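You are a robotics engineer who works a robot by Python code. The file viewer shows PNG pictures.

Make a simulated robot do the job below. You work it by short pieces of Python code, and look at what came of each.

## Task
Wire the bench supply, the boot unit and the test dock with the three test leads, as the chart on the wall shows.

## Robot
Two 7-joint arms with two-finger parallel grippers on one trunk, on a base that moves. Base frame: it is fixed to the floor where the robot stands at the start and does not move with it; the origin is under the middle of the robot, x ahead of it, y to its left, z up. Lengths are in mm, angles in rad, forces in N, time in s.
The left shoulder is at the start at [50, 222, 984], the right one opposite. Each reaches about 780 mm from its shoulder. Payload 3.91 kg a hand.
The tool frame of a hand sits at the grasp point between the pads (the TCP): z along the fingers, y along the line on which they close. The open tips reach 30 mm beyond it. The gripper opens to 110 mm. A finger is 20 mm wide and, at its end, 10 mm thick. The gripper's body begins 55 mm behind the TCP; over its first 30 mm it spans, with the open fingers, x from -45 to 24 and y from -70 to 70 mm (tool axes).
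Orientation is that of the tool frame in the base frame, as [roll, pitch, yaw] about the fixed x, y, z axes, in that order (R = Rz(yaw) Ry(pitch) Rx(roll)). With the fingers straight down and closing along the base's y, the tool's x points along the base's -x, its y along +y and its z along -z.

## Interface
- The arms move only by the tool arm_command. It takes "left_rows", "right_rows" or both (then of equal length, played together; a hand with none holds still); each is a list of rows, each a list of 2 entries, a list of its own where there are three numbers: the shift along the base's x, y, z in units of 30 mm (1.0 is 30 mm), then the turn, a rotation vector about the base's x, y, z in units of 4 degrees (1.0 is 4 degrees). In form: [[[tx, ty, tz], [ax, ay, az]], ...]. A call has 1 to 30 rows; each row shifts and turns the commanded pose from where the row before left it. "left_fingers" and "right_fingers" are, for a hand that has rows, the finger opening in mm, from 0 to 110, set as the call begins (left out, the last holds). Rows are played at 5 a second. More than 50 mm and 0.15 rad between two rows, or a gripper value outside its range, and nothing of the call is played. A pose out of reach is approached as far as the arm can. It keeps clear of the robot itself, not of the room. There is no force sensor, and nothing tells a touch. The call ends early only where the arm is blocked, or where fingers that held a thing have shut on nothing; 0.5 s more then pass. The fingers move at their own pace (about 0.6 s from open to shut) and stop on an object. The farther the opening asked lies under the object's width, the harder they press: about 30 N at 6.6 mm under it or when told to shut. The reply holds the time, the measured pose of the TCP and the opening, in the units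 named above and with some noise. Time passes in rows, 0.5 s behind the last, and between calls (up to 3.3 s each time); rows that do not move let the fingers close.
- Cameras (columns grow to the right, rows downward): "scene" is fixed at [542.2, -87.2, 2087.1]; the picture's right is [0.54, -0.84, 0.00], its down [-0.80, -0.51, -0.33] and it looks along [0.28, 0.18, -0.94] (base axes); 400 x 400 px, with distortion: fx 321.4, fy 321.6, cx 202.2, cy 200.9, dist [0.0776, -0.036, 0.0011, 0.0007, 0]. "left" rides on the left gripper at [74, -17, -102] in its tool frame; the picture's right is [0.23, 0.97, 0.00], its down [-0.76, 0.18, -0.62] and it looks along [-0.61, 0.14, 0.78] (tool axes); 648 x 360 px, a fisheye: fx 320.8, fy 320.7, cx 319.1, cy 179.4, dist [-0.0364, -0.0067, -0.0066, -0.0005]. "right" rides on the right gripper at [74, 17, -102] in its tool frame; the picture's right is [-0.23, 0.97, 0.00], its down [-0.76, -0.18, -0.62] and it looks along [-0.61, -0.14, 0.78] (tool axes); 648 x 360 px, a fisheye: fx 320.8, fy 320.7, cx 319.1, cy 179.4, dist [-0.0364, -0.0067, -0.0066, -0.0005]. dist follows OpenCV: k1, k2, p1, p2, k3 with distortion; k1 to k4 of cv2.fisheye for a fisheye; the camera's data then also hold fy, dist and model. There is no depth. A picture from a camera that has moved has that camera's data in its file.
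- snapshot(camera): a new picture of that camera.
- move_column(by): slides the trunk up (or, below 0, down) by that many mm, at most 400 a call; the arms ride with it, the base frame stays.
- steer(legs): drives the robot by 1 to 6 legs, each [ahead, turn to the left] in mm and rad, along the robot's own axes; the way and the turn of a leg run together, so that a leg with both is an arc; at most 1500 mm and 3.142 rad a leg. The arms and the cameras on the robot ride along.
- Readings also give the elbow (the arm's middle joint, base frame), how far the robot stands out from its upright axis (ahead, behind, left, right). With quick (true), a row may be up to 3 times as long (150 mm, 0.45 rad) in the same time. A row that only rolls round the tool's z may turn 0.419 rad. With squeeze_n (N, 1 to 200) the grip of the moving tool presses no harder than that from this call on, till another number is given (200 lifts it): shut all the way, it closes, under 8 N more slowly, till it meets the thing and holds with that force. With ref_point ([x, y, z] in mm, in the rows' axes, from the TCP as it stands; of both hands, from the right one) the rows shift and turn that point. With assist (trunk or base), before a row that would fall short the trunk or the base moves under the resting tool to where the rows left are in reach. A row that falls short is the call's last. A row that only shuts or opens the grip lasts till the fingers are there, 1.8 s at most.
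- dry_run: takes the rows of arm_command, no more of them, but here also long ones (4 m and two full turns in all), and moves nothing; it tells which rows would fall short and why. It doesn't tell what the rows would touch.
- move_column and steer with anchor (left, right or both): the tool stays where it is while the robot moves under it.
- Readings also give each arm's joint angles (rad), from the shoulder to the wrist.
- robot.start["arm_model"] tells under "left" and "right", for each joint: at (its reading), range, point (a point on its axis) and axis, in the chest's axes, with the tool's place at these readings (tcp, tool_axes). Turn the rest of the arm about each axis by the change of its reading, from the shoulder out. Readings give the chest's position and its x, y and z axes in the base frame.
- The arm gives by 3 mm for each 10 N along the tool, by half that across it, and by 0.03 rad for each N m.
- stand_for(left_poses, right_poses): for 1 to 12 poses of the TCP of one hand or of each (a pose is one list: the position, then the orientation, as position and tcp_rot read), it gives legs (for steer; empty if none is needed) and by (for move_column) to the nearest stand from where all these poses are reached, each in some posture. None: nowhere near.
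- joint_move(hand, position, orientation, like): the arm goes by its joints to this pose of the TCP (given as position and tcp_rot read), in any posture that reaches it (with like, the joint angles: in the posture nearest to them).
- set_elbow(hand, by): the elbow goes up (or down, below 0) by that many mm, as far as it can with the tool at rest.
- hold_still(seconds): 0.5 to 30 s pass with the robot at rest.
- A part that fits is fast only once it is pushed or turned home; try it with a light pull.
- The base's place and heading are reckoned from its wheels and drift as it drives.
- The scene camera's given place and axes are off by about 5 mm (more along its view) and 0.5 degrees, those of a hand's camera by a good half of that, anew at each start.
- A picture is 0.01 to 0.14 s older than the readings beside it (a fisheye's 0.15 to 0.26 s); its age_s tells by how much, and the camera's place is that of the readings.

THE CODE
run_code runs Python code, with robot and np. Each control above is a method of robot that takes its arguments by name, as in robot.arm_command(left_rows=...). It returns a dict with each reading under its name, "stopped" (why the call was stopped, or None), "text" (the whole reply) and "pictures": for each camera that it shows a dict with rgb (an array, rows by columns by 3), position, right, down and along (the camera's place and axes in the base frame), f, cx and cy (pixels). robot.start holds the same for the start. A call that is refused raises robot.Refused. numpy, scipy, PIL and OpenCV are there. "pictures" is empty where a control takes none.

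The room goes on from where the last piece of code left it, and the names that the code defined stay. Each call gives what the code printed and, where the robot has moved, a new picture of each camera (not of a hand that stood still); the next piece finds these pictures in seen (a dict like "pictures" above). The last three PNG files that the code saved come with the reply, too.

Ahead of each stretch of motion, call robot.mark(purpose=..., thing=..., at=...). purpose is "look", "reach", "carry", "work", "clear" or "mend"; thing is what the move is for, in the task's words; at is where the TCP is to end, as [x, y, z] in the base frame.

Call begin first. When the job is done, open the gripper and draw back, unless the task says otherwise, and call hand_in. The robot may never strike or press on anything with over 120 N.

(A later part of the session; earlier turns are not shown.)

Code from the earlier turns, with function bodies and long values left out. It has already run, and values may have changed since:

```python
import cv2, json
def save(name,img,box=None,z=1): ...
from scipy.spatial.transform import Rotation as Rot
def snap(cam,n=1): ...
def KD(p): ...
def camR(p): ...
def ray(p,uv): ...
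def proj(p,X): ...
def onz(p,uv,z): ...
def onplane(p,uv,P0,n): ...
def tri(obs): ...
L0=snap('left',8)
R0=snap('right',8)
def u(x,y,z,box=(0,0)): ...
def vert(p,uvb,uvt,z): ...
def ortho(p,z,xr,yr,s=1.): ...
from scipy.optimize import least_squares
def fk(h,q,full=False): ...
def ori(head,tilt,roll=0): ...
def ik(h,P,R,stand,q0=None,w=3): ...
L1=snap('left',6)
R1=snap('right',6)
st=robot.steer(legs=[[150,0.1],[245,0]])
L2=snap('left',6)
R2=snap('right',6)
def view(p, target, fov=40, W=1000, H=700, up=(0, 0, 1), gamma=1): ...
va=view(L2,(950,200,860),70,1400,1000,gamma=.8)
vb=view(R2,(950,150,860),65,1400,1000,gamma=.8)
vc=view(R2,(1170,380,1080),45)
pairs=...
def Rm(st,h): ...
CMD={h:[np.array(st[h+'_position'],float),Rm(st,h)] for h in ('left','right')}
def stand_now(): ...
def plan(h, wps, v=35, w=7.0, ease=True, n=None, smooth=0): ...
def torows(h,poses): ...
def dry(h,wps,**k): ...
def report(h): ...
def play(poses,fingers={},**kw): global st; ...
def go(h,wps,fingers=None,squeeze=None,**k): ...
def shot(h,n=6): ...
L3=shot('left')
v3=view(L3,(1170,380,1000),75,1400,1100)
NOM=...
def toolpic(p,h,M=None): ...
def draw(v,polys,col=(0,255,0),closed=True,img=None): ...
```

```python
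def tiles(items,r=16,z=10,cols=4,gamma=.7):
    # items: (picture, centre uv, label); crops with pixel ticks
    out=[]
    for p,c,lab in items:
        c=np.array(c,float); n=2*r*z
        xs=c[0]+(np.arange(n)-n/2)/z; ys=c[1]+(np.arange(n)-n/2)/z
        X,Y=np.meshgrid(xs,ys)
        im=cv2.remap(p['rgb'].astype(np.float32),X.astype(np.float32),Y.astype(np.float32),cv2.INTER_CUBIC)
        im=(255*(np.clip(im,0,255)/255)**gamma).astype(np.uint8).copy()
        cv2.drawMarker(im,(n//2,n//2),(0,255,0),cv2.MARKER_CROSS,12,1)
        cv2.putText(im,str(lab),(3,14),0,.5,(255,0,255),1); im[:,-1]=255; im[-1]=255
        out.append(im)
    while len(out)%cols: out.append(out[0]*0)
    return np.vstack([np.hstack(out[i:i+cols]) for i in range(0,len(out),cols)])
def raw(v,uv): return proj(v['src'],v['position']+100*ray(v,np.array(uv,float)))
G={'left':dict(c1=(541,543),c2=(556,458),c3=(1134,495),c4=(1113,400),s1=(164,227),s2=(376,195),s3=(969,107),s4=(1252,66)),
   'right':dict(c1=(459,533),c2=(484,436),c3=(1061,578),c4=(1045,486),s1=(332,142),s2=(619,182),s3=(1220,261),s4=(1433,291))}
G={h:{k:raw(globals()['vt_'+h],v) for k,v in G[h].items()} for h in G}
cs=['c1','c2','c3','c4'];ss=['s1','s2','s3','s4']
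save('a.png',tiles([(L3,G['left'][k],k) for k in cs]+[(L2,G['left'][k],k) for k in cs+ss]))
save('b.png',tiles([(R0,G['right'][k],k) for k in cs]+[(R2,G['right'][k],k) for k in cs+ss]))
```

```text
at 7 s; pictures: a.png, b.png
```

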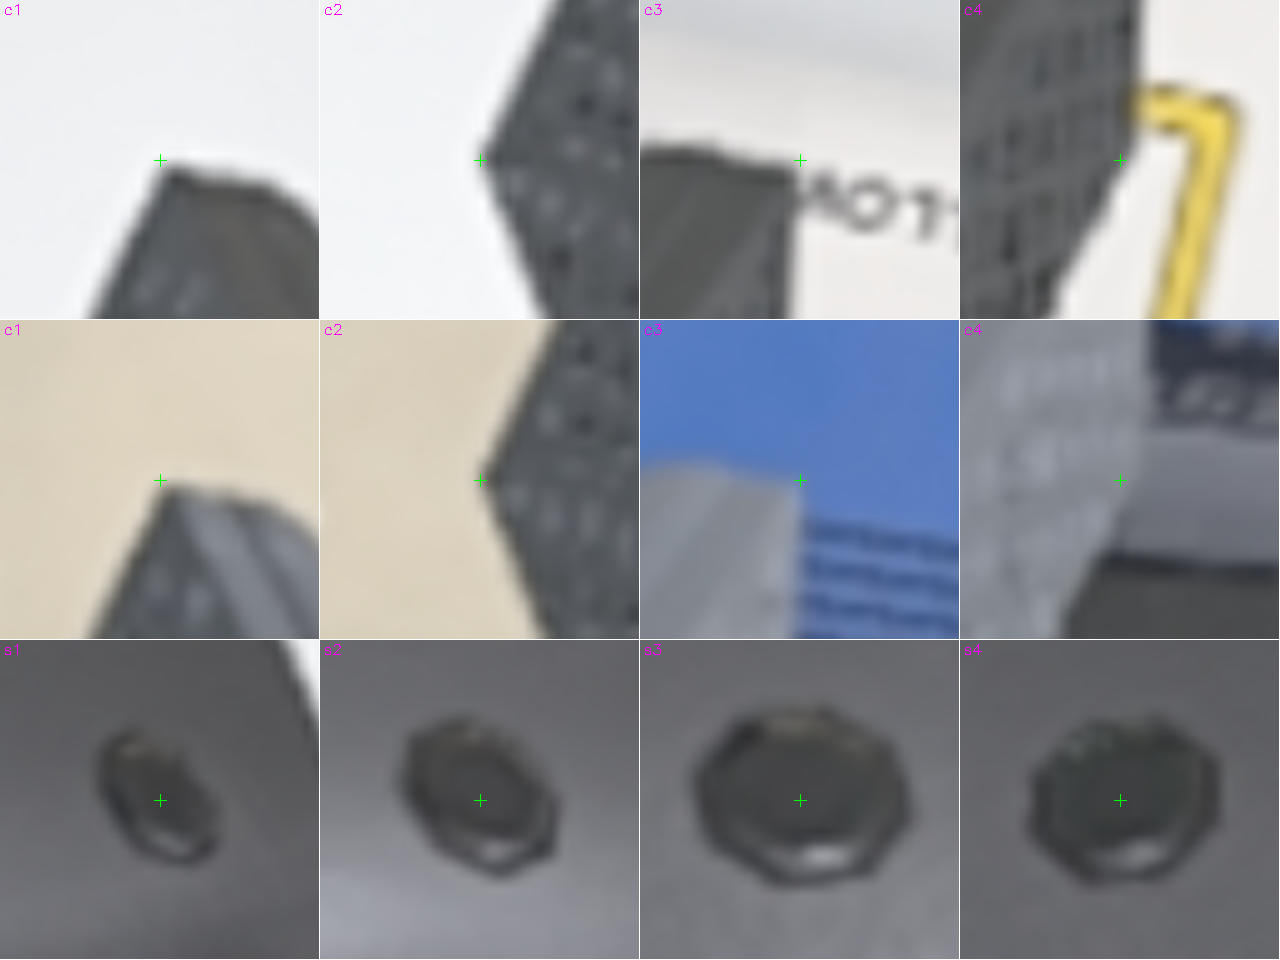

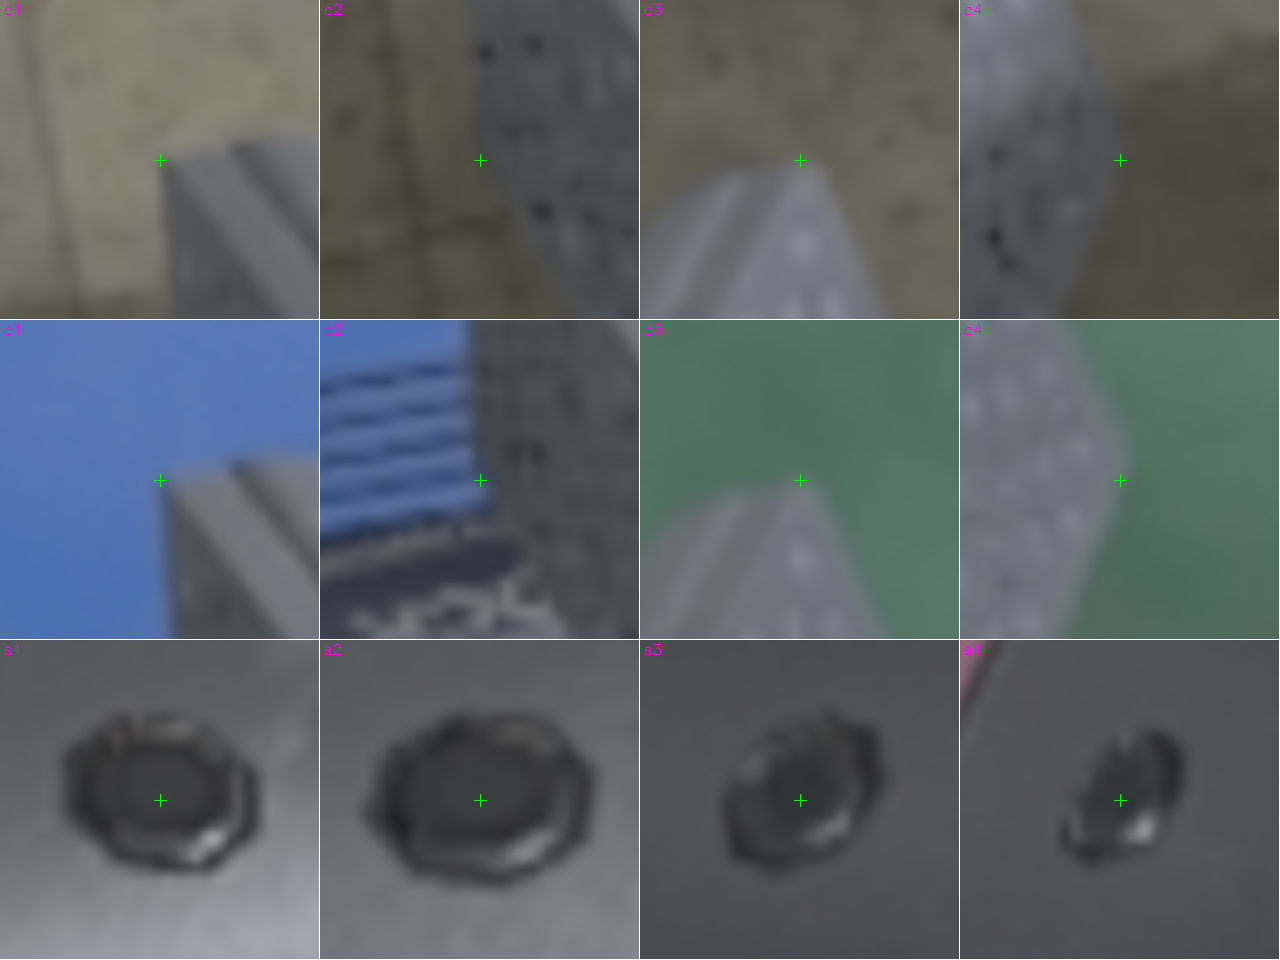

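```python
cor={'left':dict(c1=(.5,.3),c2=(.1,-.2),c3=(-.1,.8),c4=(1.6,-1.1),s1=(-.3,-.2),s2=(-.1,-.3),s3=(.2,-.3),s4=(.4,.1)),
'right':dict(c1=(.1,-.2),c2=(-.5,-.3),c3=(1.8,-.2),c4=(1.3,-3.2),s1=(.2,-.6),s2=(0,-.1),s3=(.3,-.6),s4=(.3,-.3))}
GG={h:{k:G[h][k]+cor[h][k] for k in G[h]} for h in G}
L2['h']='left';R2['h']='right'
PICS={'L2':L2,'R2':R2,'L3':L3}
OBS=[]
for k,(a,b) in pairs.items():
    if k[:4] in('supB',) or k[:5]=='bootB' or k=='bootTFL': sg=1.0
    else: sg=.5
    OBS+=[('L2',k,raw(va,a),sg),('R2',k,raw(vb,b),sg)]
for k,a in {'supTFL':(539,820),'supTFR':(1008,833),'supTBL':(590,656),'ch4+':(496,343),'ch4-':(554,343),'chIN-':(658,344),'chIN+':(713,345),'ch12+':(366,343),'ch12-':(421,343),'chCH':(779,346),'supTBR':(940,660),'rail':(236,765),'dockTBL':(1017,726)}.items(): OBS.append(('L3',k,raw(v3,a),.5))
for k,a in {'ch4+':(357,243),'ch4-':(394,254),'chIN-':(466,275),'chIN+':(507,287),'ch12+':(278,221),'ch12-':(311,231),'chCH':(558,303)}.items(): OBS.append(('R2',k,raw(vc,a),.5))
OBS+=[('L2','supTBR',raw(va,(668,146)),.5),('R2','rail',raw(vb,(389,43)),.7),('L2','dockTBL',raw(va,(751,201)),.5)]
def mount(h,x):
    return NOM[h]['position']+x[:3], Rot.from_rotvec(np.radians(x[3:6])).as_matrix()@camR(NOM[h])
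def toolpose(p):
    h=p['h']; R=camR(p)@camR(NOM[h]).T; return p['position']-R@NOM[h]['position'],R
def mk(p,pos,R):
    q=dict(p); q.update(position=pos,right=R[:,0],down=R[:,1],along=R[:,2]); return q
MX={'left':np.zeros(6),'right':np.zeros(6)}
def cal(p,d=np.zeros(6),mx=None):
    P,R=toolpose(p); P=P+d[:3]; R=Rot.from_rotvec(np.radians(d[3:])).as_matrix()@R
    mp,mR=mount(p['h'],(mx or MX)[p['h']]); q=mk(p,P+R@mp,R@mR); q['TP']=P;q['TR']=R; return q
def tcal(p,mx=None):
    mp,mR=mount(p['h'],(mx or MX)[p['h']]); return mk(p,mp,mR)
PT={};DP={}
def bundle(verbose=True,extra=None):
    global MX
    names=sorted(k for k in set(o[1] for o in OBS) if sum(o[1]==k for o in OBS)>1); pn=list(PICS)
    obs=[o for o in OBS if o[1] in names]
    X0=[tri([(cal(PICS[o[0]]),o[2]) for o in obs if o[1]==k])[0] for k in names]
    x0=np.r_[MX['left'],MX['right'],24,-62,50,30,10,30,np.zeros(6*len(pn)),np.ravel(X0)]
    by={n:[o for o in obs if o[0]==n] for n in pn}
    def f(x):
        mx={'left':x[:6],'right':x[6:12]}; xs,zs,y1,y2,fw,fz=x[12:18]; d=x[18:18+6*len(pn)].reshape(-1,6); X=x[18+6*len(pn):].reshape(-1,3)
        r=[]
        gp=dict(c1=(fw,54.9,fz),c2=(-fw,54.9,fz),c3=(fw,-54.9,fz),c4=(-fw,-54.9,fz),s1=(xs,y1,zs),s2=(xs,y2,zs),s3=(xs,-y2,zs),s4=(xs,-y1,zs))
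        for h,p in (('left',L2),('right',R2)):
            r.append(((proj(tcal(p,mx),[gp[k] for k in gp])-[GG[h][k] for k in gp])/.35).ravel())
        for h in mx: r.append(mx[h]/[3,3,3,.3,.3,.3])
        r.append([(fw-10)/.3,(fz-30)/.3]); r.append((d/[.7,.7,.7,.08,.08,.08]).ravel())
        for i,n in enumerate(pn):
            if by[n]: r.append(((proj(cal(PICS[n],d[i],mx),[X[names.index(o[1])] for o in by[n]])-[o[2] for o in by[n]])/np.array([o[3] for o in by[n]])[:,None]).ravel())
        if extra: r.append(extra(dict(zip(names,X))))
        return np.concatenate(r)
    s=least_squares(f,x0,loss='soft_l1',f_scale=1.5); x=s.x
    MX={'left':x[:6],'right':x[6:12]}
    sd=np.sqrt(np.diag(np.linalg.pinv(s.jac.T@s.jac)))
    print('cost',s.cost,len(s.fun)-len(x),MX,'sd',sd[:12],x[12:18],'grip res',(s.fun[:32]*.35).round(1))
    for i,n in enumerate(pn): DP[n]=x[18+6*i:24+6*i]; print(n,DP[n].round(2))
    for i,k in enumerate(names):
        j=18+6*len(pn)+3*i; PT[k]=x[j:j+3]
        if verbose: print(k,PT[k].round(1),sd[j:j+3].round(1),[(o[0],round(float(np.linalg.norm(proj(cal(PICS[o[0]],DP[o[0]]),PT[k])-o[2])),1)) for o in obs if o[1]==k])
bundle()
```

```text
cost 20.482260431591357 62 {'left': array([ 2.642, -0.935,  0.771, -0.215,  0.254,  0.286]), 'right': array([-2.243,  0.828, -1.637,  0.261, -0.262, -0.11 ])} sd [0.571 0.266 0.482 0.076 0.245 0.083 0.579 0.252 0.465 0.072 0.245 0.08 ] [ 23.103 -62.608  45.071  24.722   9.498  29.958] grip res [-0.1 -0.  -0.3  0.1  0.1 -0.2  0.3 -0.   0.   0.   0.  -0.   0.1  0.  -0.1  0.   0.2  0.1  0.1 -1.4 -0.4 -0.   0.1  1.  -0.1  0.1  0.1  0.   0.
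 -0.2  0.   0. ]
L2 [-0.03  0.34  0.15  0.04 -0.02  0.01]
R2 [ 0.35  0.02  0.    0.01 -0.01 -0.03]
L3 [-0.31 -0.37 -0.16 -0.03  0.03 -0.02]
12+ [961.1 396.7 840.4] [3.1 2.7 4.3] [('L2', 0.1), ('R2', 0.1)]
12- [967.8 350.4 837.1] [3.  2.3 4.1] [('L2', 0.1), ('R2', 0.1)]
4+ [972.4 285.  841.1] [2.8 1.8 3.7] [('L2', 0.1), ('R2', 0.1)]
4- [977.9 237.9 839. ] [2.8 1.6 3.6] [('L2', 0.1), ('R2', 0.1)]
BOOT [819.7 -17.2 834.3] [2.1 1.  3.1] [('L2', 0.1), ('R2', 0.1)]
CH [813.5  34.6 838.3] [2.  1.  2.9] [('L2', 0.1), ('R2', 0.1)]
IN+ [808.9  88.4 838.8] [2.  1.  2.9] [('L2', 0.1), ('R2', 0.1)]
IN- [804.2 135.1 840. ] [2.  1.1 2.9] [('L2', 0.3), ('R2', 0.3)]
bootBFL [803.  160.9 794.9] [2.8 1.9 5.7] [('L2', 0.5), ('R2', 0.6)]
bootBFR [821.2 -47.3 802.7] [2.8 1.6 5.6] [('L2', 0.2), ('R2', 0.2)]
bootTBL [959.8 175.2 896.2] [2.4 1.2 2.8] [('L2', 0.5), ('R2', 0.5)]
bootTBR [980.2 -33.1 895.9] [2.5 1.  2.9] [('L2', 0.0), ('R2', 0.0)]
bootTFL [805.  165.1 887.3] [2.3 1.6 4.3] [('L2', 0.1), ('R2', 0.1)]
bootTFR [822.1 -45.1 897.1] [1.8 0.9 2.6] [('L2', 0.1), ('R2', 0.1)]
ch12+ [1147.3  579.  1127.2] [3.7 3.2 2.4] [('L3', 0.1), ('R2', 0.2)]
ch12- [1151.3  545.7 1127. ] [3.6 2.8 2.3] [('L3', 0.0), ('R2', 0.0)]
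ch4+ [1156.4  500.4 1127.1] [3.4 2.4 2.3] [('L3', 0.1), ('R2', 0.1)]
ch4- [1159.2  465.1 1127.3] [3.2 2.2 2.3] [('L3', 0.0), ('R2', 0.1)]
chCH [1172.3  331.3 1125.9] [2.9 1.5 2.2] [('L3', 0.1), ('R2', 0.1)]
chIN+ [1169.1  370.3 1126.3] [3.  1.7 2.2] [('L3', 0.1), ('R2', 0.2)]
chIN- [1165.5  403.  1126.8] [3.1 1.8 2.2] [('L3', 0.1), ('R2', 0.1)]
dockTBL [1131.1  174.8  902. ] [4.8 1.4 3.9] [('L3', 0.1), ('L2', 0.1)]
rail [1108.8  700.4  838.3] [6.5 6.5 5.9] [('L3', 0.1), ('R2', 0.3)]
supBFL [956.5 423.5 804.9] [4.8 5.2 8.3] [('L2', 0.1), ('R2', 0.1)]
supTBL [1116.7  441.3  937.8] [3.8 2.2 3.3] [('L2', 0.4), ('R2', 0.7), ('L3', 0.9)]
supTBR [1131.6  224.9  944.2] [4.7 1.2 3.5] [('L3', 0.3), ('L2', 0.3)]
supTFL [960.5 425.5 937.1] [2.6 1.8 2.6] [('L2', 0.1), ('R2', 0.8), ('L3', 0.3)]
supTFR [981.1 208.7 938.4] [2.1 0.9 2. ] [('L2', 0.2), ('R2', 0.3), ('L3', 0.3)]
at 7 s; pictures: none, as the robot has not moved
```

```python
c=cal(L2,DP['L2']); P=onz(c,np.array([510,28.5]),808); print(P)
R=ori(100,30); T=P+[0,0,55]-30*R[:,2]
robot.mark(purpose='reach',thing='red test lead',at=T.tolist())
go('left',[((680,470,1020),ori(60,32)),(T,R)],fingers=40,smooth=2)
L4=shot('left'); c4=cal(L4)
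v4=view(c4,P,50,1400,1000); save('a.png',v4['rgb'])
```

```text
[632.229 565.549 808.   ]
t 10.6 left pos [638.1 551.9 890.4] err [3.3 1.1 1.4] roterr [0.23 0.12 0.18] grip 39.8 q [ 1.92  1.69 -2.19  2.15 -2.19  1.67 -0.96] elbow [386.7, 552.9, 1115.2] chest [399.1, 29.2, 1132.6] stopped None
at 11 s; pictures: scene, left, a.png
```

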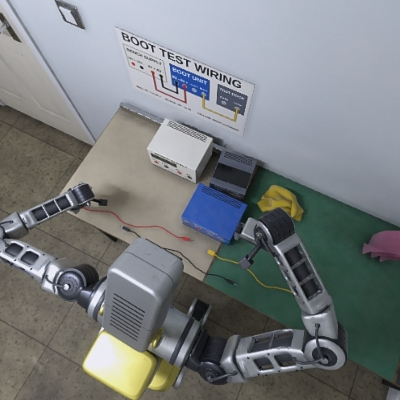

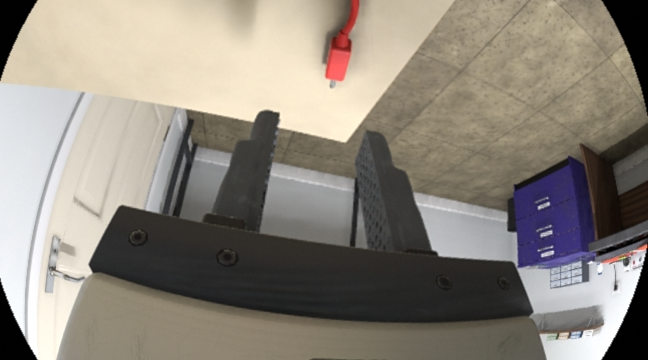

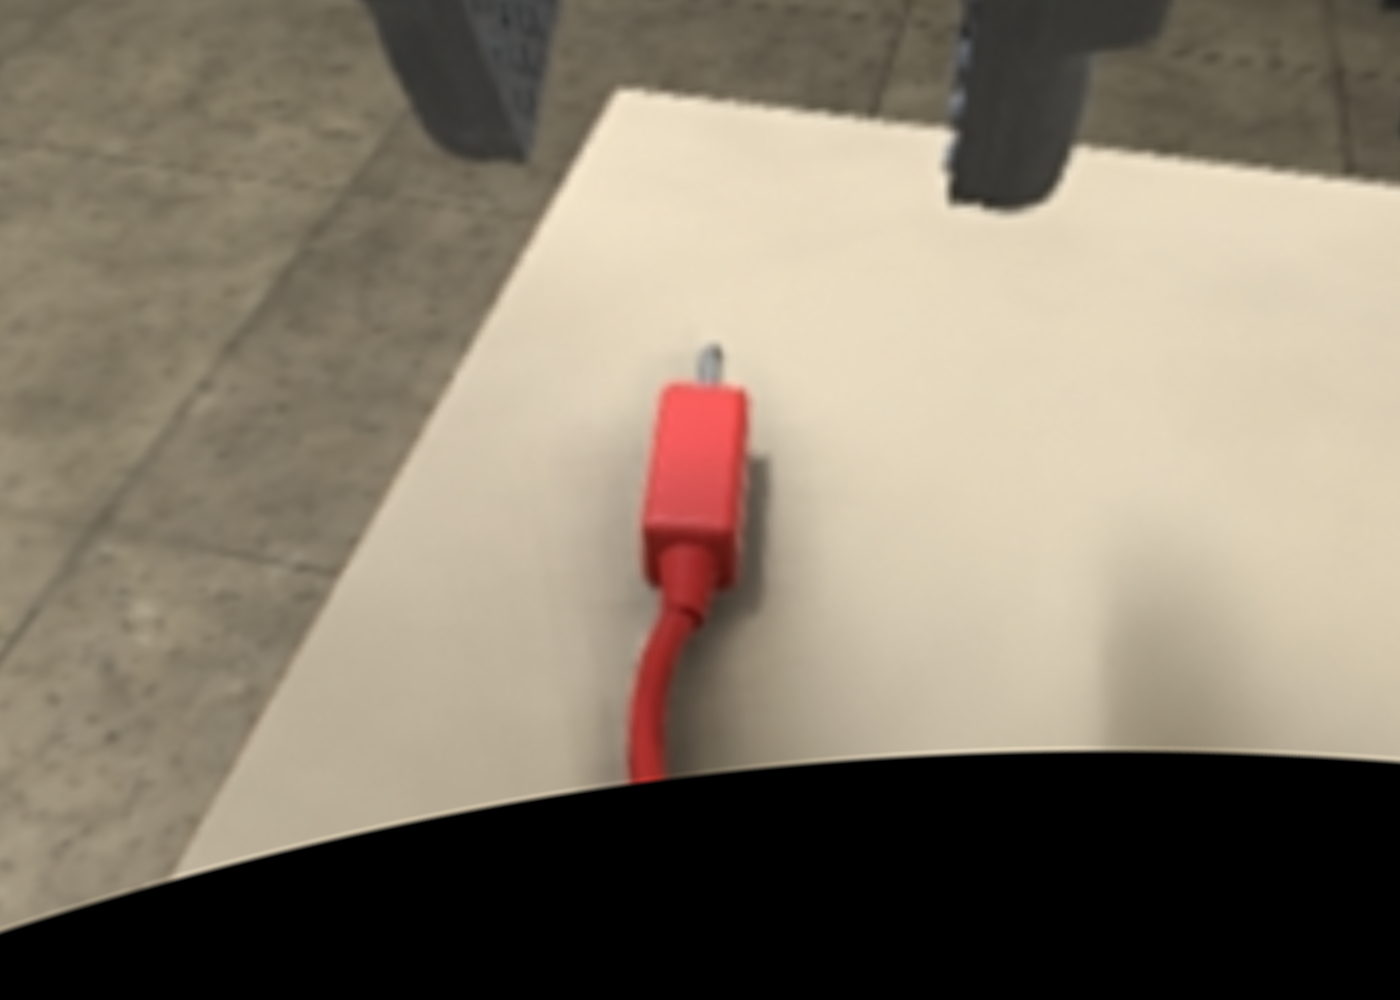

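```python
def fkpose(p):
    s=p['st'];h=p['h'];P,R=fk(h,s[h+'_joint angles']);A=np.array(s['chest axes']).T
    return A@P+s['chest position'],A@R
for p in (L3,L4):
    print('cam',(toolpose(p)[0]-p['cmd'][0]).round(1),np.degrees(Rot.from_matrix(toolpose(p)[1]@p['cmd'][1].T).as_rotvec()).round(2),'read',(p['tcp']-p['cmd'][0]).round(1),'fk',(fkpose(p)[0]-p['cmd'][0]).round(1))
v2=view(cal(L2,DP['L2']),(620,600,800),20,1000,800); save('a.png',v2['rgb'])
v4z=view(c4,P+[-2,3,0],22,1000,1000); save('b.png',v4z['rgb'])
```

```text
cam [ 1.9  1.8 -1. ] [ 0.15 -0.14 -0.06] read [ 0.8  1.7 -0.3] fk [ 0.5  2.5 -1. ]
cam [ 5.2 -0.9  3.2] [0.24 0.07 0.08] read [3.3 1.1 1.4] fk [ 3.8 -0.5  0.4]
at 11 s; pictures: a.png, b.png
```

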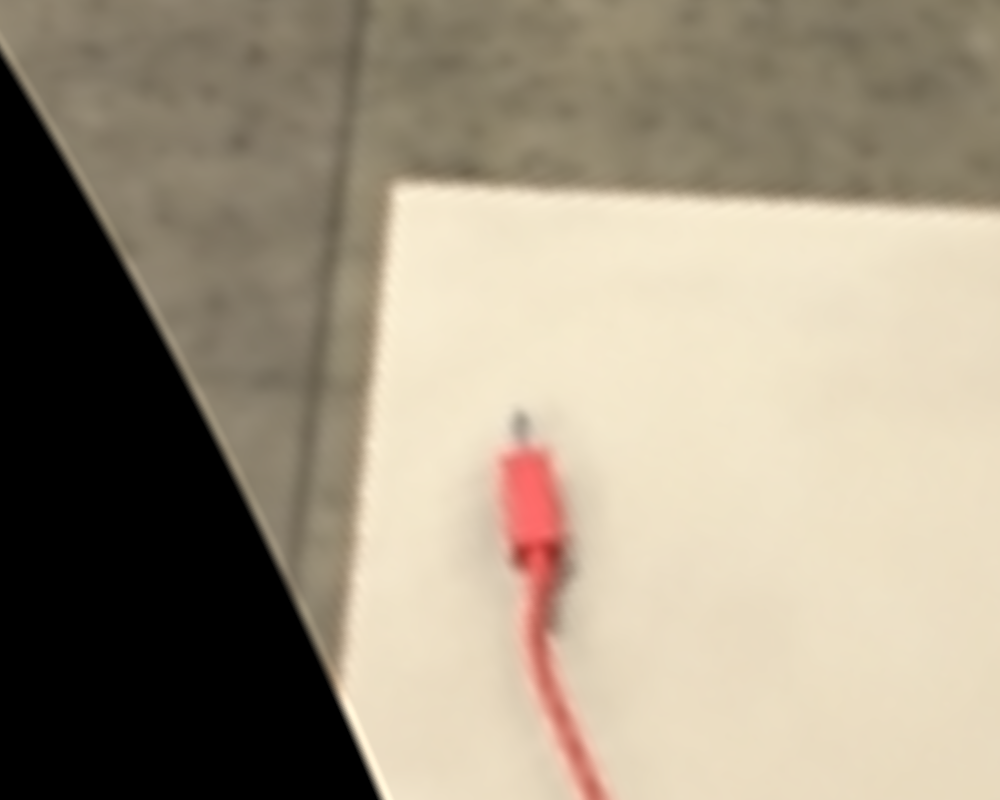

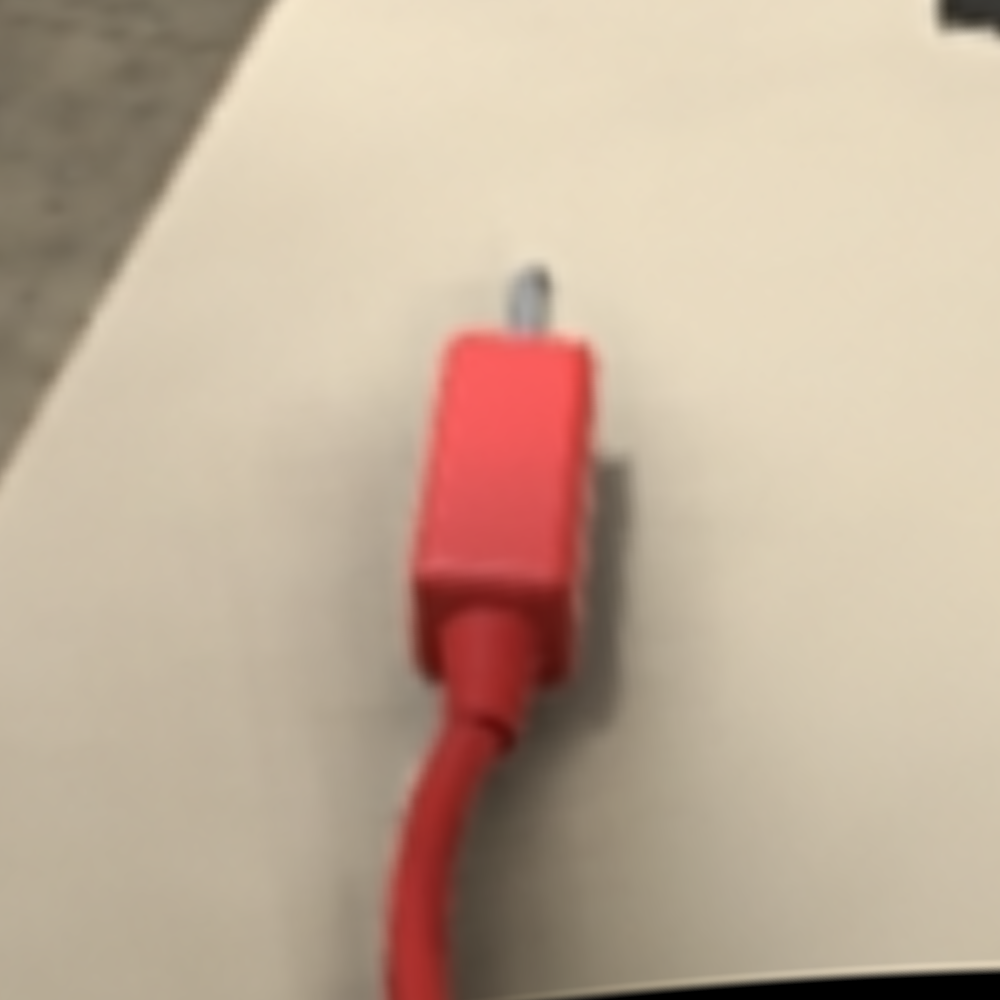

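```python
def toolpose(p):
    h=p['h']; R=camR(p)@camR(NOM[h]).T; P=p['position']-R@NOM[h]['position']
    if 'tcp' in p:
        P=(P+p['tcp'])/2; R=Rot.from_rotvec(Rot.from_matrix(p['R']@R.T).as_rotvec()/2).as_matrix()@R
    return P,R
L2['tcp']=np.array([756.2,212.6,1263.9]);L2['R']=Rot.from_euler('xyz',[-3.141,0,-3.052]).as_matrix()
R2['tcp']=np.array([767.6,-131.3,1256.4]);R2['R']=Rot.from_euler('xyz',[3.141,0.002,-3.052]).as_matrix()
PICS['L4']=L4
for k,a,b in [('rTFL',(499,453),(449,330)),('rTFR',(548,447),(588,337)),('rTBL',(510,545),(413,572)),('rTBR',(561,538),(568,580)),('rpin',(519,410),(537,268))]:
    OBS+=[('L2',k,raw(v2,a),.5),('L4',k,raw(v4z,b),.7)]
OBS+=[('L2','tabC',raw(v2,(391,180)),.4),('L4','tabC',raw(v4,(618,86)),.5)]
bundle(False)
for k in ['rTFL','rTFR','rTBL','rTBR','rpin','tabC','4+','4-','IN+','IN-']: print(k,PT[k])
c4=cal(L4,DP['L4'])
def Rz(a): return Rot.from_euler('z',a,degrees=True).as_matrix()
def boxpts(L,W,H,pin): # origin: centre of front face
    return dict(TFL=(0,W/2,H/2),TFR=(0,-W/2,H/2),TBL=(-L,W/2,H/2),TBR=(-L,-W/2,H/2),BBL=(-L,W/2,-H/2),BBR=(-L,-W/2,-H/2),BFL=(0,W/2,-H/2),BFR=(0,-W/2,-H/2),pin=(pin,0,0))
ob=[(c4,k,raw(v4z,a)) for k,a in dict(TFL=(449,330),TFR=(588,337),TBL=(413,572),TBR=(568,580),pin=(537,268),BBL=(416,682),BBR=(568,690)).items()]
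c2=cal(L2,DP['L2'])
ob+=[(c2,k,raw(v2,a)) for k,a in dict(TFL=(499,453),TFR=(548,447),TBL=(510,545),TBR=(561,538),pin=(519,410)).items()]
def f(x):
    b=boxpts(*x[4:8]); return np.concatenate([proj(p,x[:3]+Rz(x[3])@b[k])-a for p,k,a in ob])
s=least_squares(f,[630,580,806,100,28,13,13,15]); print(s.x,s.fun.round(1)); redL=s.x
```

```text
cost 23.506789079393847 68 {'left': array([ 2.799, -0.941,  0.809, -0.223,  0.188,  0.284]), 'right': array([-2.096,  0.799, -1.629,  0.248, -0.308, -0.12 ])} sd [0.443 0.267 0.433 0.075 0.186 0.083 0.457 0.253 0.423 0.072 0.19  0.08 ] [ 23.227 -62.644  45.06   24.716   9.514  29.924] grip res [-0.2 -0.  -0.4  0.1  0.1 -0.2  0.3 -0.   0.   0.   0.  -0.1  0.1  0.1 -0.1  0.1  0.1  0.2  0.  -1.3 -0.4  0.   0.1  1.1 -0.1  0.   0.1  0.   0.
 -0.2  0.   0. ]
L2 [ 0.26  0.52  0.31  0.06 -0.04  0.02]
R2 [ 0.12  0.08  0.09  0.03  0.   -0.03]
L3 [-0.34 -0.27 -0.23 -0.03  0.03 -0.01]
L4 [-0.05 -0.29 -0.16 -0.    0.   -0.01]
rTFL [625.033 569.608 822.067]
rTFR [634.966 571.742 822.721]
rTBL [632.532 543.735 824.535]
rTBR [642.586 544.878 826.381]
rpin [625.906 586.677 815.345]
tabC [581.255 661.76  805.938]
4+ [971.95  285.216 841.904]
4- [977.473 238.206 839.797]
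IN+ [808.685  88.734 839.15 ]
IN- [803.933 135.411 840.345]
[630.224 570.479 817.43  105.349  24.392  10.095  10.351  14.276] [-0.1  0.  -0.4 -0.1  0.1 -0.1 -0.1 -0.2  0.3  0.3  0.   0.1  0.3 -0.1 -0.   0.5 -0.  -0.3  0.6  0.9  0.5 -0.  -0.4 -0.4]
at 11 s; pictures: none, as the robot has not moved
```

```python
for p,h,t in ((L0,'left',[374.4,151.3,1113.3]),(L1,'left',[373.3,152.0,1263.3]),(R0,'right',[354.2,-193.3,1108.1]),(R1,'right',[355.0,-193.0,1255.7])):
    p['h']=h;p['tcp']=np.array(t);p['R']=Rot.from_euler('xyz',[3.1416,0.0005,-3.141]).as_matrix()
EP={'L0':L0,'L1':L1,'R0':R0,'R1':R1}
cand=[('L0','tabC'),('L1','tabC'),('R1','tabC'),('L1','IN-'),('L1','IN+'),('L1','CH'),('L1','BOOT'),('R0','12+'),('R0','12-'),('R1','12+'),('L1','rpin'),('L0','rpin'),('L1','bootBFL'),('L1','bootBFR'),('R1','bootBFR'),('L1','bootTFR')]
guess=[proj(cal(EP[n]),PT[k]+[-3,5,-4]) for n,k in cand]
save('a.png',tiles([(EP[n],g,n+k) for (n,k),g in zip(cand,guess)],r=15,gamma=1))
```

```text
at 11 s; pictures: a.png
```

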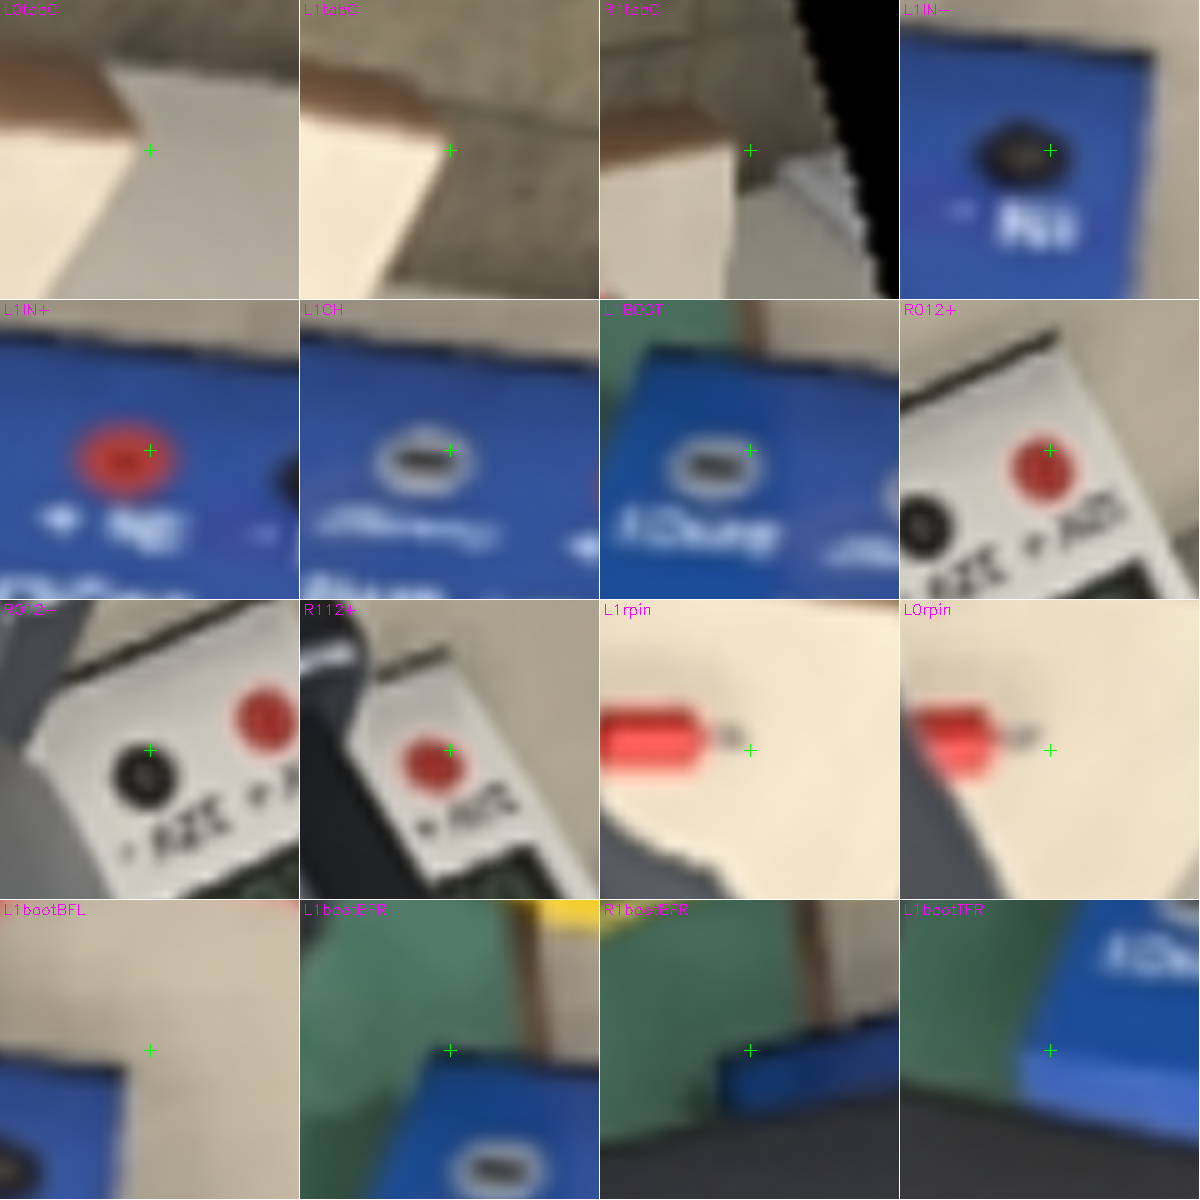

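```python
picks=[(139,139),(448,137),(736,142),(1024,157),(126,461),(425,461),(716,467),(1044,470),(145,777),(434,767),(747,738),(1040,737),(127,1067),(431,1048),(716,1057),(1019,1050)]
for i,((n,k),g,pk) in enumerate(zip(cand,guess,picks)):
    OBS.append((n,k,g+(np.array(pk)-[150+300*(i%4),150+300*(i//4)])/10,.3 if k in('IN-','IN+','CH','BOOT','12+','12-','tabC') else .7))
PICS.update(EP)
ODO=np.zeros(3)
def dfull(n,d,odo):
    if n not in EP: return d
    P=toolpose(PICS[n])[0]; return d+np.r_[Rz(odo[2])@P-P+[odo[0],odo[1],0],0,0,odo[2]]
def bundle(verbose=True,extra=None):
    global MX,ODO
    names=sorted(k for k in set(o[1] for o in OBS) if sum(o[1]==k for o in OBS)>1); pn=list(PICS)
    obs=[o for o in OBS if o[1] in names]
    X0=[PT[k] if k in PT else tri([(cal(PICS[o[0]],dfull(o[0],np.zeros(6),ODO)),o[2]) for o in obs if o[1]==k])[0] for k in names]
    x0=np.r_[MX['left'],MX['right'],23.2,-62.6,45,24.7,9.5,30,ODO,np.zeros(6*len(pn)),np.ravel(X0)]
    by={n:[o for o in obs if o[0]==n] for n in pn}
    N=21
    def f(x):
        mx={'left':x[:6],'right':x[6:12]}; xs,zs,y1,y2,fw,fz=x[12:18]; odo=x[18:21]; d=x[N:N+6*len(pn)].reshape(-1,6); X=x[N+6*len(pn):].reshape(-1,3)
        r=[]
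        gp=dict(c1=(fw,54.9,fz),c2=(-fw,54.9,fz),c3=(fw,-54.9,fz),c4=(-fw,-54.9,fz),s1=(xs,y1,zs),s2=(xs,y2,zs),s3=(xs,-y2,zs),s4=(xs,-y1,zs))
        for h,p in (('left',L2),('right',R2)):
            r.append(((proj(tcal(p,mx),[gp[k] for k in gp])-[GG[h][k] for k in gp])/.35).ravel())
        for h in mx: r.append(mx[h]/[3,3,3,.3,.3,.3])
        r.append([(fw-10)/.3,(fz-30)/.3]); r.append(odo/[15,15,1]); r.append((d/[.7,.7,.7,.08,.08,.08]).ravel())
        for i,n in enumerate(pn):
            if by[n]:
                key=(n,)+tuple(d[i])+tuple(odo)+tuple(mx[PICS[n]['h']])
                if key not in cache: cache[key]=cal(PICS[n],dfull(n,d[i],odo),mx)
                r.append(((proj(cache[key],[X[names.index(o[1])] for o in by[n]])-[o[2] for o in by[n]])/np.array([o[3] for o in by[n]])[:,None]).ravel())
        if extra: r.append(extra(dict(zip(names,X))))
        return np.concatenate(r)
    cache={}
    s=least_squares(f,x0,loss='soft_l1',f_scale=1.5,max_nfev=25); x=s.x
    MX={'left':x[:6],'right':x[6:12]}; ODO=x[18:21]
    sd=np.sqrt(np.diag(np.linalg.pinv(s.jac.T@s.jac)))
    print('cost',s.cost,len(s.fun)-len(x),MX,'odo',ODO)
    for i,n in enumerate(pn): DP[n]=dfull(n,x[N+6*i:N+6+6*i],ODO); print(n,x[N+6*i:N+6+6*i].round(2))
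    for i,k in enumerate(names):
        j=N+6*len(pn)+3*i; PT[k]=x[j:j+3]
        if verbose is True or (verbose and k in verbose): print(k,PT[k].round(1),sd[j:j+3].round(1),[(o[0],round(float(np.linalg.norm(proj(cal(PICS[o[0]],DP[o[0]]),PT[k])-o[2])),1)) for o in obs if o[1]==k])
LEVEL=[['12+','12-','4+','4-'],['IN-','IN+','CH','BOOT'],['supTFL','supTFR','supTBL','supTBR'],['bootTFR','bootTBL','bootTBR'],['rTFL','rTFR','rTBL','rTBR'],['ch12+','ch12-','ch4+','ch4-','chIN-','chIN+','chCH']]
def ex(X):
    r=[]
    for g in LEVEL:
        z=np.array([X[k][2] for k in g]); r+=list((z-z.mean())/.2)
    w=np.linalg.norm(X['rTBL']-X['rTBR'])/2+np.linalg.norm(X['rTFL']-X['rTFR'])/2
    r.append((X['rTFL'][2]-w-X['tabC'][2])/.7)
    return np.array(r)
bundle(['tabC','rTFL','rTFR','rTBL','rTBR','rpin','4+','4-','12+','IN+','IN-','BOOT','bootBFL','bootBFR','bootTFR','supTFL'],ex)
```

```text
cost 39.52977793813575 127 {'left': array([ 2.489, -0.88 ,  0.453, -0.216,  0.348,  0.293]), 'right': array([-2.398,  0.654, -1.977,  0.195, -0.143, -0.16 ])} odo [ 2.376  4.531 -0.159]
L2 [-0.01  0.69  0.52  0.09 -0.02  0.02]
R2 [ 0.05  0.33  0.03  0.04  0.02 -0.04]
L3 [-0.35 -0.08 -0.17 -0.02  0.03  0.01]
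L4 [ 0.3  -1.31 -1.21 -0.02 -0.01  0.  ]
L0 [-0.23  0.25  0.17  0.04  0.01  0.04]
L1 [ 0.2  -0.46  0.16 -0.05 -0.03 -0.06]
R0 [ 0.04 -0.11 -0.1  -0.02  0.01 -0.02]
R1 [-0.01  0.32  0.26  0.09 -0.01  0.03]
12+ [959.1 396.9 841.6] [1.7 1.8 2.3] [('L2', 0.2), ('R2', 0.1), ('R0', 0.1), ('R1', 0.2)]
4+ [970.4 285.6 841.6] [1.6 1.4 2.3] [('L2', 0.1), ('R2', 0.1)]
4- [974.8 238.  841.6] [1.6 1.3 2.3] [('L2', 0.2), ('R2', 0.2)]
BOOT [816.7 -16.5 839.2] [1.2 0.9 2.1] [('L2', 0.9), ('R2', 0.4), ('L1', 0.1)]
IN+ [807.3  89.5 839.3] [1.1 0.9 2.1] [('L2', 0.3), ('R2', 0.2), ('L1', 0.2)]
IN- [802.8 135.9 839.3] [1.1 0.9 2.1] [('L2', 0.3), ('R2', 0.5), ('L1', 0.1)]
bootBFL [800.9 161.7 798.1] [2.1 1.4 3.8] [('L2', 0.3), ('R2', 0.9), ('L1', 0.3)]
bootBFR [820.  -46.2 798.6] [2.  1.3 3.4] [('L2', 1.0), ('R2', 0.6), ('L1', 0.2), ('R1', 0.3)]
bootTFR [820.4 -44.4 897. ] [1.2 0.9 2. ] [('L2', 0.2), ('R2', 0.4), ('L1', 0.9)]
rTBL [628.7 552.3 812.7] [1.  1.9 2.3] [('L2', 0.7), ('L4', 0.4)]
rTBR [639.2 555.4 812.8] [0.9 1.9 2.3] [('L2', 0.4), ('L4', 0.3)]
rTFL [621.7 577.5 812.7] [1.1 2.1 2.3] [('L2', 0.4), ('L4', 0.3)]
rTFR [632.2 580.5 812.8] [1.  2.2 2.3] [('L2', 0.4), ('L4', 0.3)]
rpin [624.1 591.8 809. ] [1.1 2.5 2.5] [('L2', 0.3), ('L4', 0.3), ('L1', 0.2), ('L0', 0.1)]
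supTFL [957.1 424.6 939.7] [1.6 1.4 1.8] [('L2', 0.3), ('R2', 0.9), ('L3', 0.2)]
tabC [579.2 665.7 801.4] [1.3 2.5 2.2] [('L2', 0.4), ('L4', 0.1), ('L0', 0.2), ('L1', 0.1), ('R1', 0.2)]
at 11 s; pictures: none, as the robot has not moved
```

```python
ZT=800.5
def fitflat(obs,zt,x0,dims=None):
    def f(x):
        d=dims if dims is not None else x[3:7]
        b=boxpts(*d); return np.concatenate([proj(p,np.r_[x[:2],zt+d[2]/2]+Rz(x[2])@b[k])-a for p,k,a in obs])
    s=least_squares(f,list(x0)+([] if dims is not None else [27,12,12,15])); print('fit',s.x,'res',s.fun.round(1)); return s.x
pk4={k:raw(v4z,a) for k,a in dict(TFL=(449,330),TFR=(588,337),TBL=(413,572),TBR=(568,580),pin=(537,268),BBL=(416,682),BBR=(568,690)).items()}
c4=cal(L4,DP['L4'])
x=fitflat([(c4,k,a) for k,a in pk4.items()],ZT,[630,580,105])
def grasp_pose(xy,head,tilt=30,roll=0,back=13.7,clear=1.5,zt=None):
    R=ori(head,tilt,roll); tip=np.r_[xy,(zt or ZT)+clear+10*np.sin(np.radians(abs(tilt)))]+Rz(head)@[-back,0,0]
    return tip-30*R[:,2],R
T,R=grasp_pose(x[:2],x[2])
def resync(h,P,R=None):
    CMD[h][0]=np.array(P,float).copy()
    if R is not None: CMD[h][1]=R.copy()
resync('left',c4['TP'],c4['TR'])
robot.mark(purpose='reach',thing='red test lead',at=T.tolist())
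go('left',[(T+[0,0,12],R)],fingers=28,v=20)
L5=shot('left'); c5=cal(L5)
def plugpolys(P,R,d):
    b={k:P+R@np.array(v) for k,v in boxpts(*d).items()}
    return [[b[k] for k in g] for g in (('TFL','TFR','TBR','TBL'),('TBL','TBR','BBR','BBL'))]+[[b['pin']]]
Pp=np.r_[x[:2],ZT+x[5]/2]
v5=view(c5,Pp-Rz(x[2])@[12,0,0],30,1200,1000); save('a.png',draw(v5,plugpolys(Pp,Rz(x[2]),x[3:7])))
print(c5['TP']-CMD['left'][0])
```

```text
fit [626.683 580.13  105.371  26.203  10.865  11.377  15.285] res [-0.1  0.  -0.3 -0.1  0.   0.1 -0.1 -0.1  0.3  0.1 -0.1  0.1  0.3 -0.1]
t 11.8 left pos [632.1 553.6 845.8] err [-2.2  1.1  0.8] roterr [-0.11  0.05 -0.21] grip 28.0 q [ 1.76  1.61 -2.21  2.07 -2.21  1.53 -0.8 ] elbow [407.4, 555.3, 1124.1] chest [398.6, 29.6, 1134.4] stopped None
[-1.306  1.381  0.851]
at 12 s; pictures: scene, left, a.png
```

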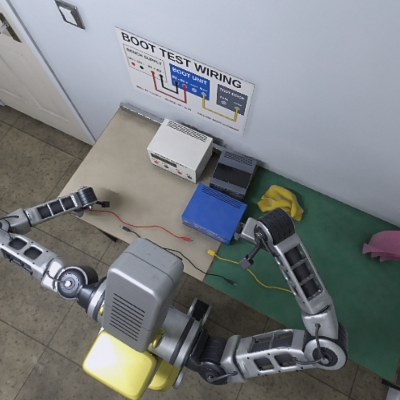

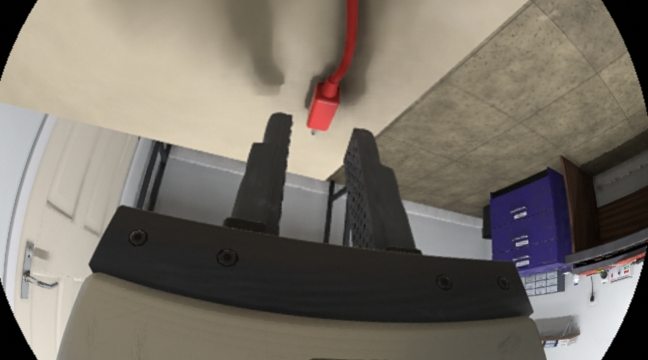

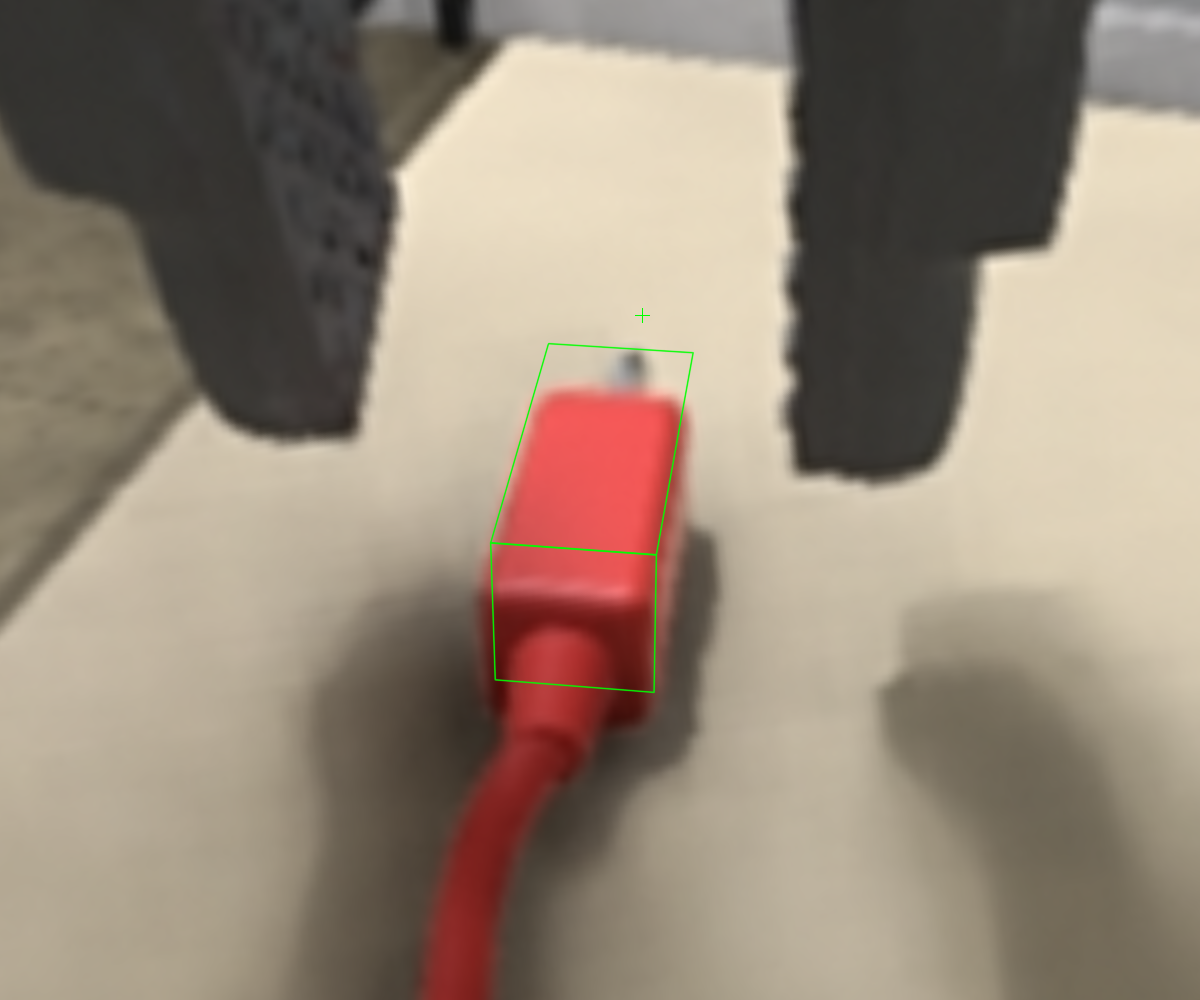

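```python
def redc(im):
    im=im.astype(float); m=np.clip((im[...,0]-im[...,1]-40)/40,0,1); m[:97]=0; m[140:]=0; m[:,:295]=0; m[:,345:]=0
    yy,xx=np.mgrid[:360,:648]; return np.round([(m*xx).sum()/m.sum(),(m*yy).sum()/m.sum()],2)
print([redc(a) for a in L5['all']], redc(seen['left']['rgb']))
for i in range(3):
    r=robot.snapshot(camera='left'); p=r['pictures']['left']; print({k:v for k,v in r.items() if k!='pictures'},p['position'],p['age_s'],redc(p['rgb']))
print(L5['position'],seen['left']['position'],[ (k,p['position'],p['age_s']) for k,p in st['pictures'].items()])
```

```text
[array([321.83, 112.65]), array([321.85, 112.64]), array([321.85, 112.64]), array([321.85, 112.65]), array([321.84, 112.66]), array([321.83, 112.66])] [321.84 112.66]
{'stopped': None, 'text': 'taken', 'taken': ''} [680.4 447.5 897.3] 0.26 [321.84 112.64]
{'stopped': None, 'text': 'taken', 'taken': ''} [680.4 447.5 897.3] 0.26 [321.85 112.64]
{'stopped': None, 'text': 'taken', 'taken': ''} [680.4 447.5 897.3] 0.26 [321.84 112.65]
[680.4 447.5 897.3] [680.4 447.5 897.3] []
at 12 s; pictures: none, as the robot has not moved
```

```python
st=robot.hold_still(seconds=0.5); report('left')
L6=shot('left'); c6=cal(L6); print(redc(L6['rgb']),L6['position'],L6['age_s'],c6['TP']-CMD['left'][0])
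v6=view(c6,Pp-Rz(x[2])@[12,0,0],30,1200,1000); save('a.png',draw(v6,plugpolys(Pp,Rz(x[2]),x[3:7])))
```

```text
t 12.3 left pos [632.1 553.6 846.1] err [-2.2  1.1  1.1] roterr [-0.08 -0.05 -0.27] grip 28.0 q [ 1.76  1.61 -2.21  2.07 -2.21  1.53 -0.8 ] elbow [407.4, 555.3, 1124.1] chest [398.5, 29.6, 1134.4] stopped None
[321.88 117.4 ] [680.3 447.5 897.7] 0.235 [-1.304  1.39   1.173]
at 12 s; pictures: scene, a.png
```

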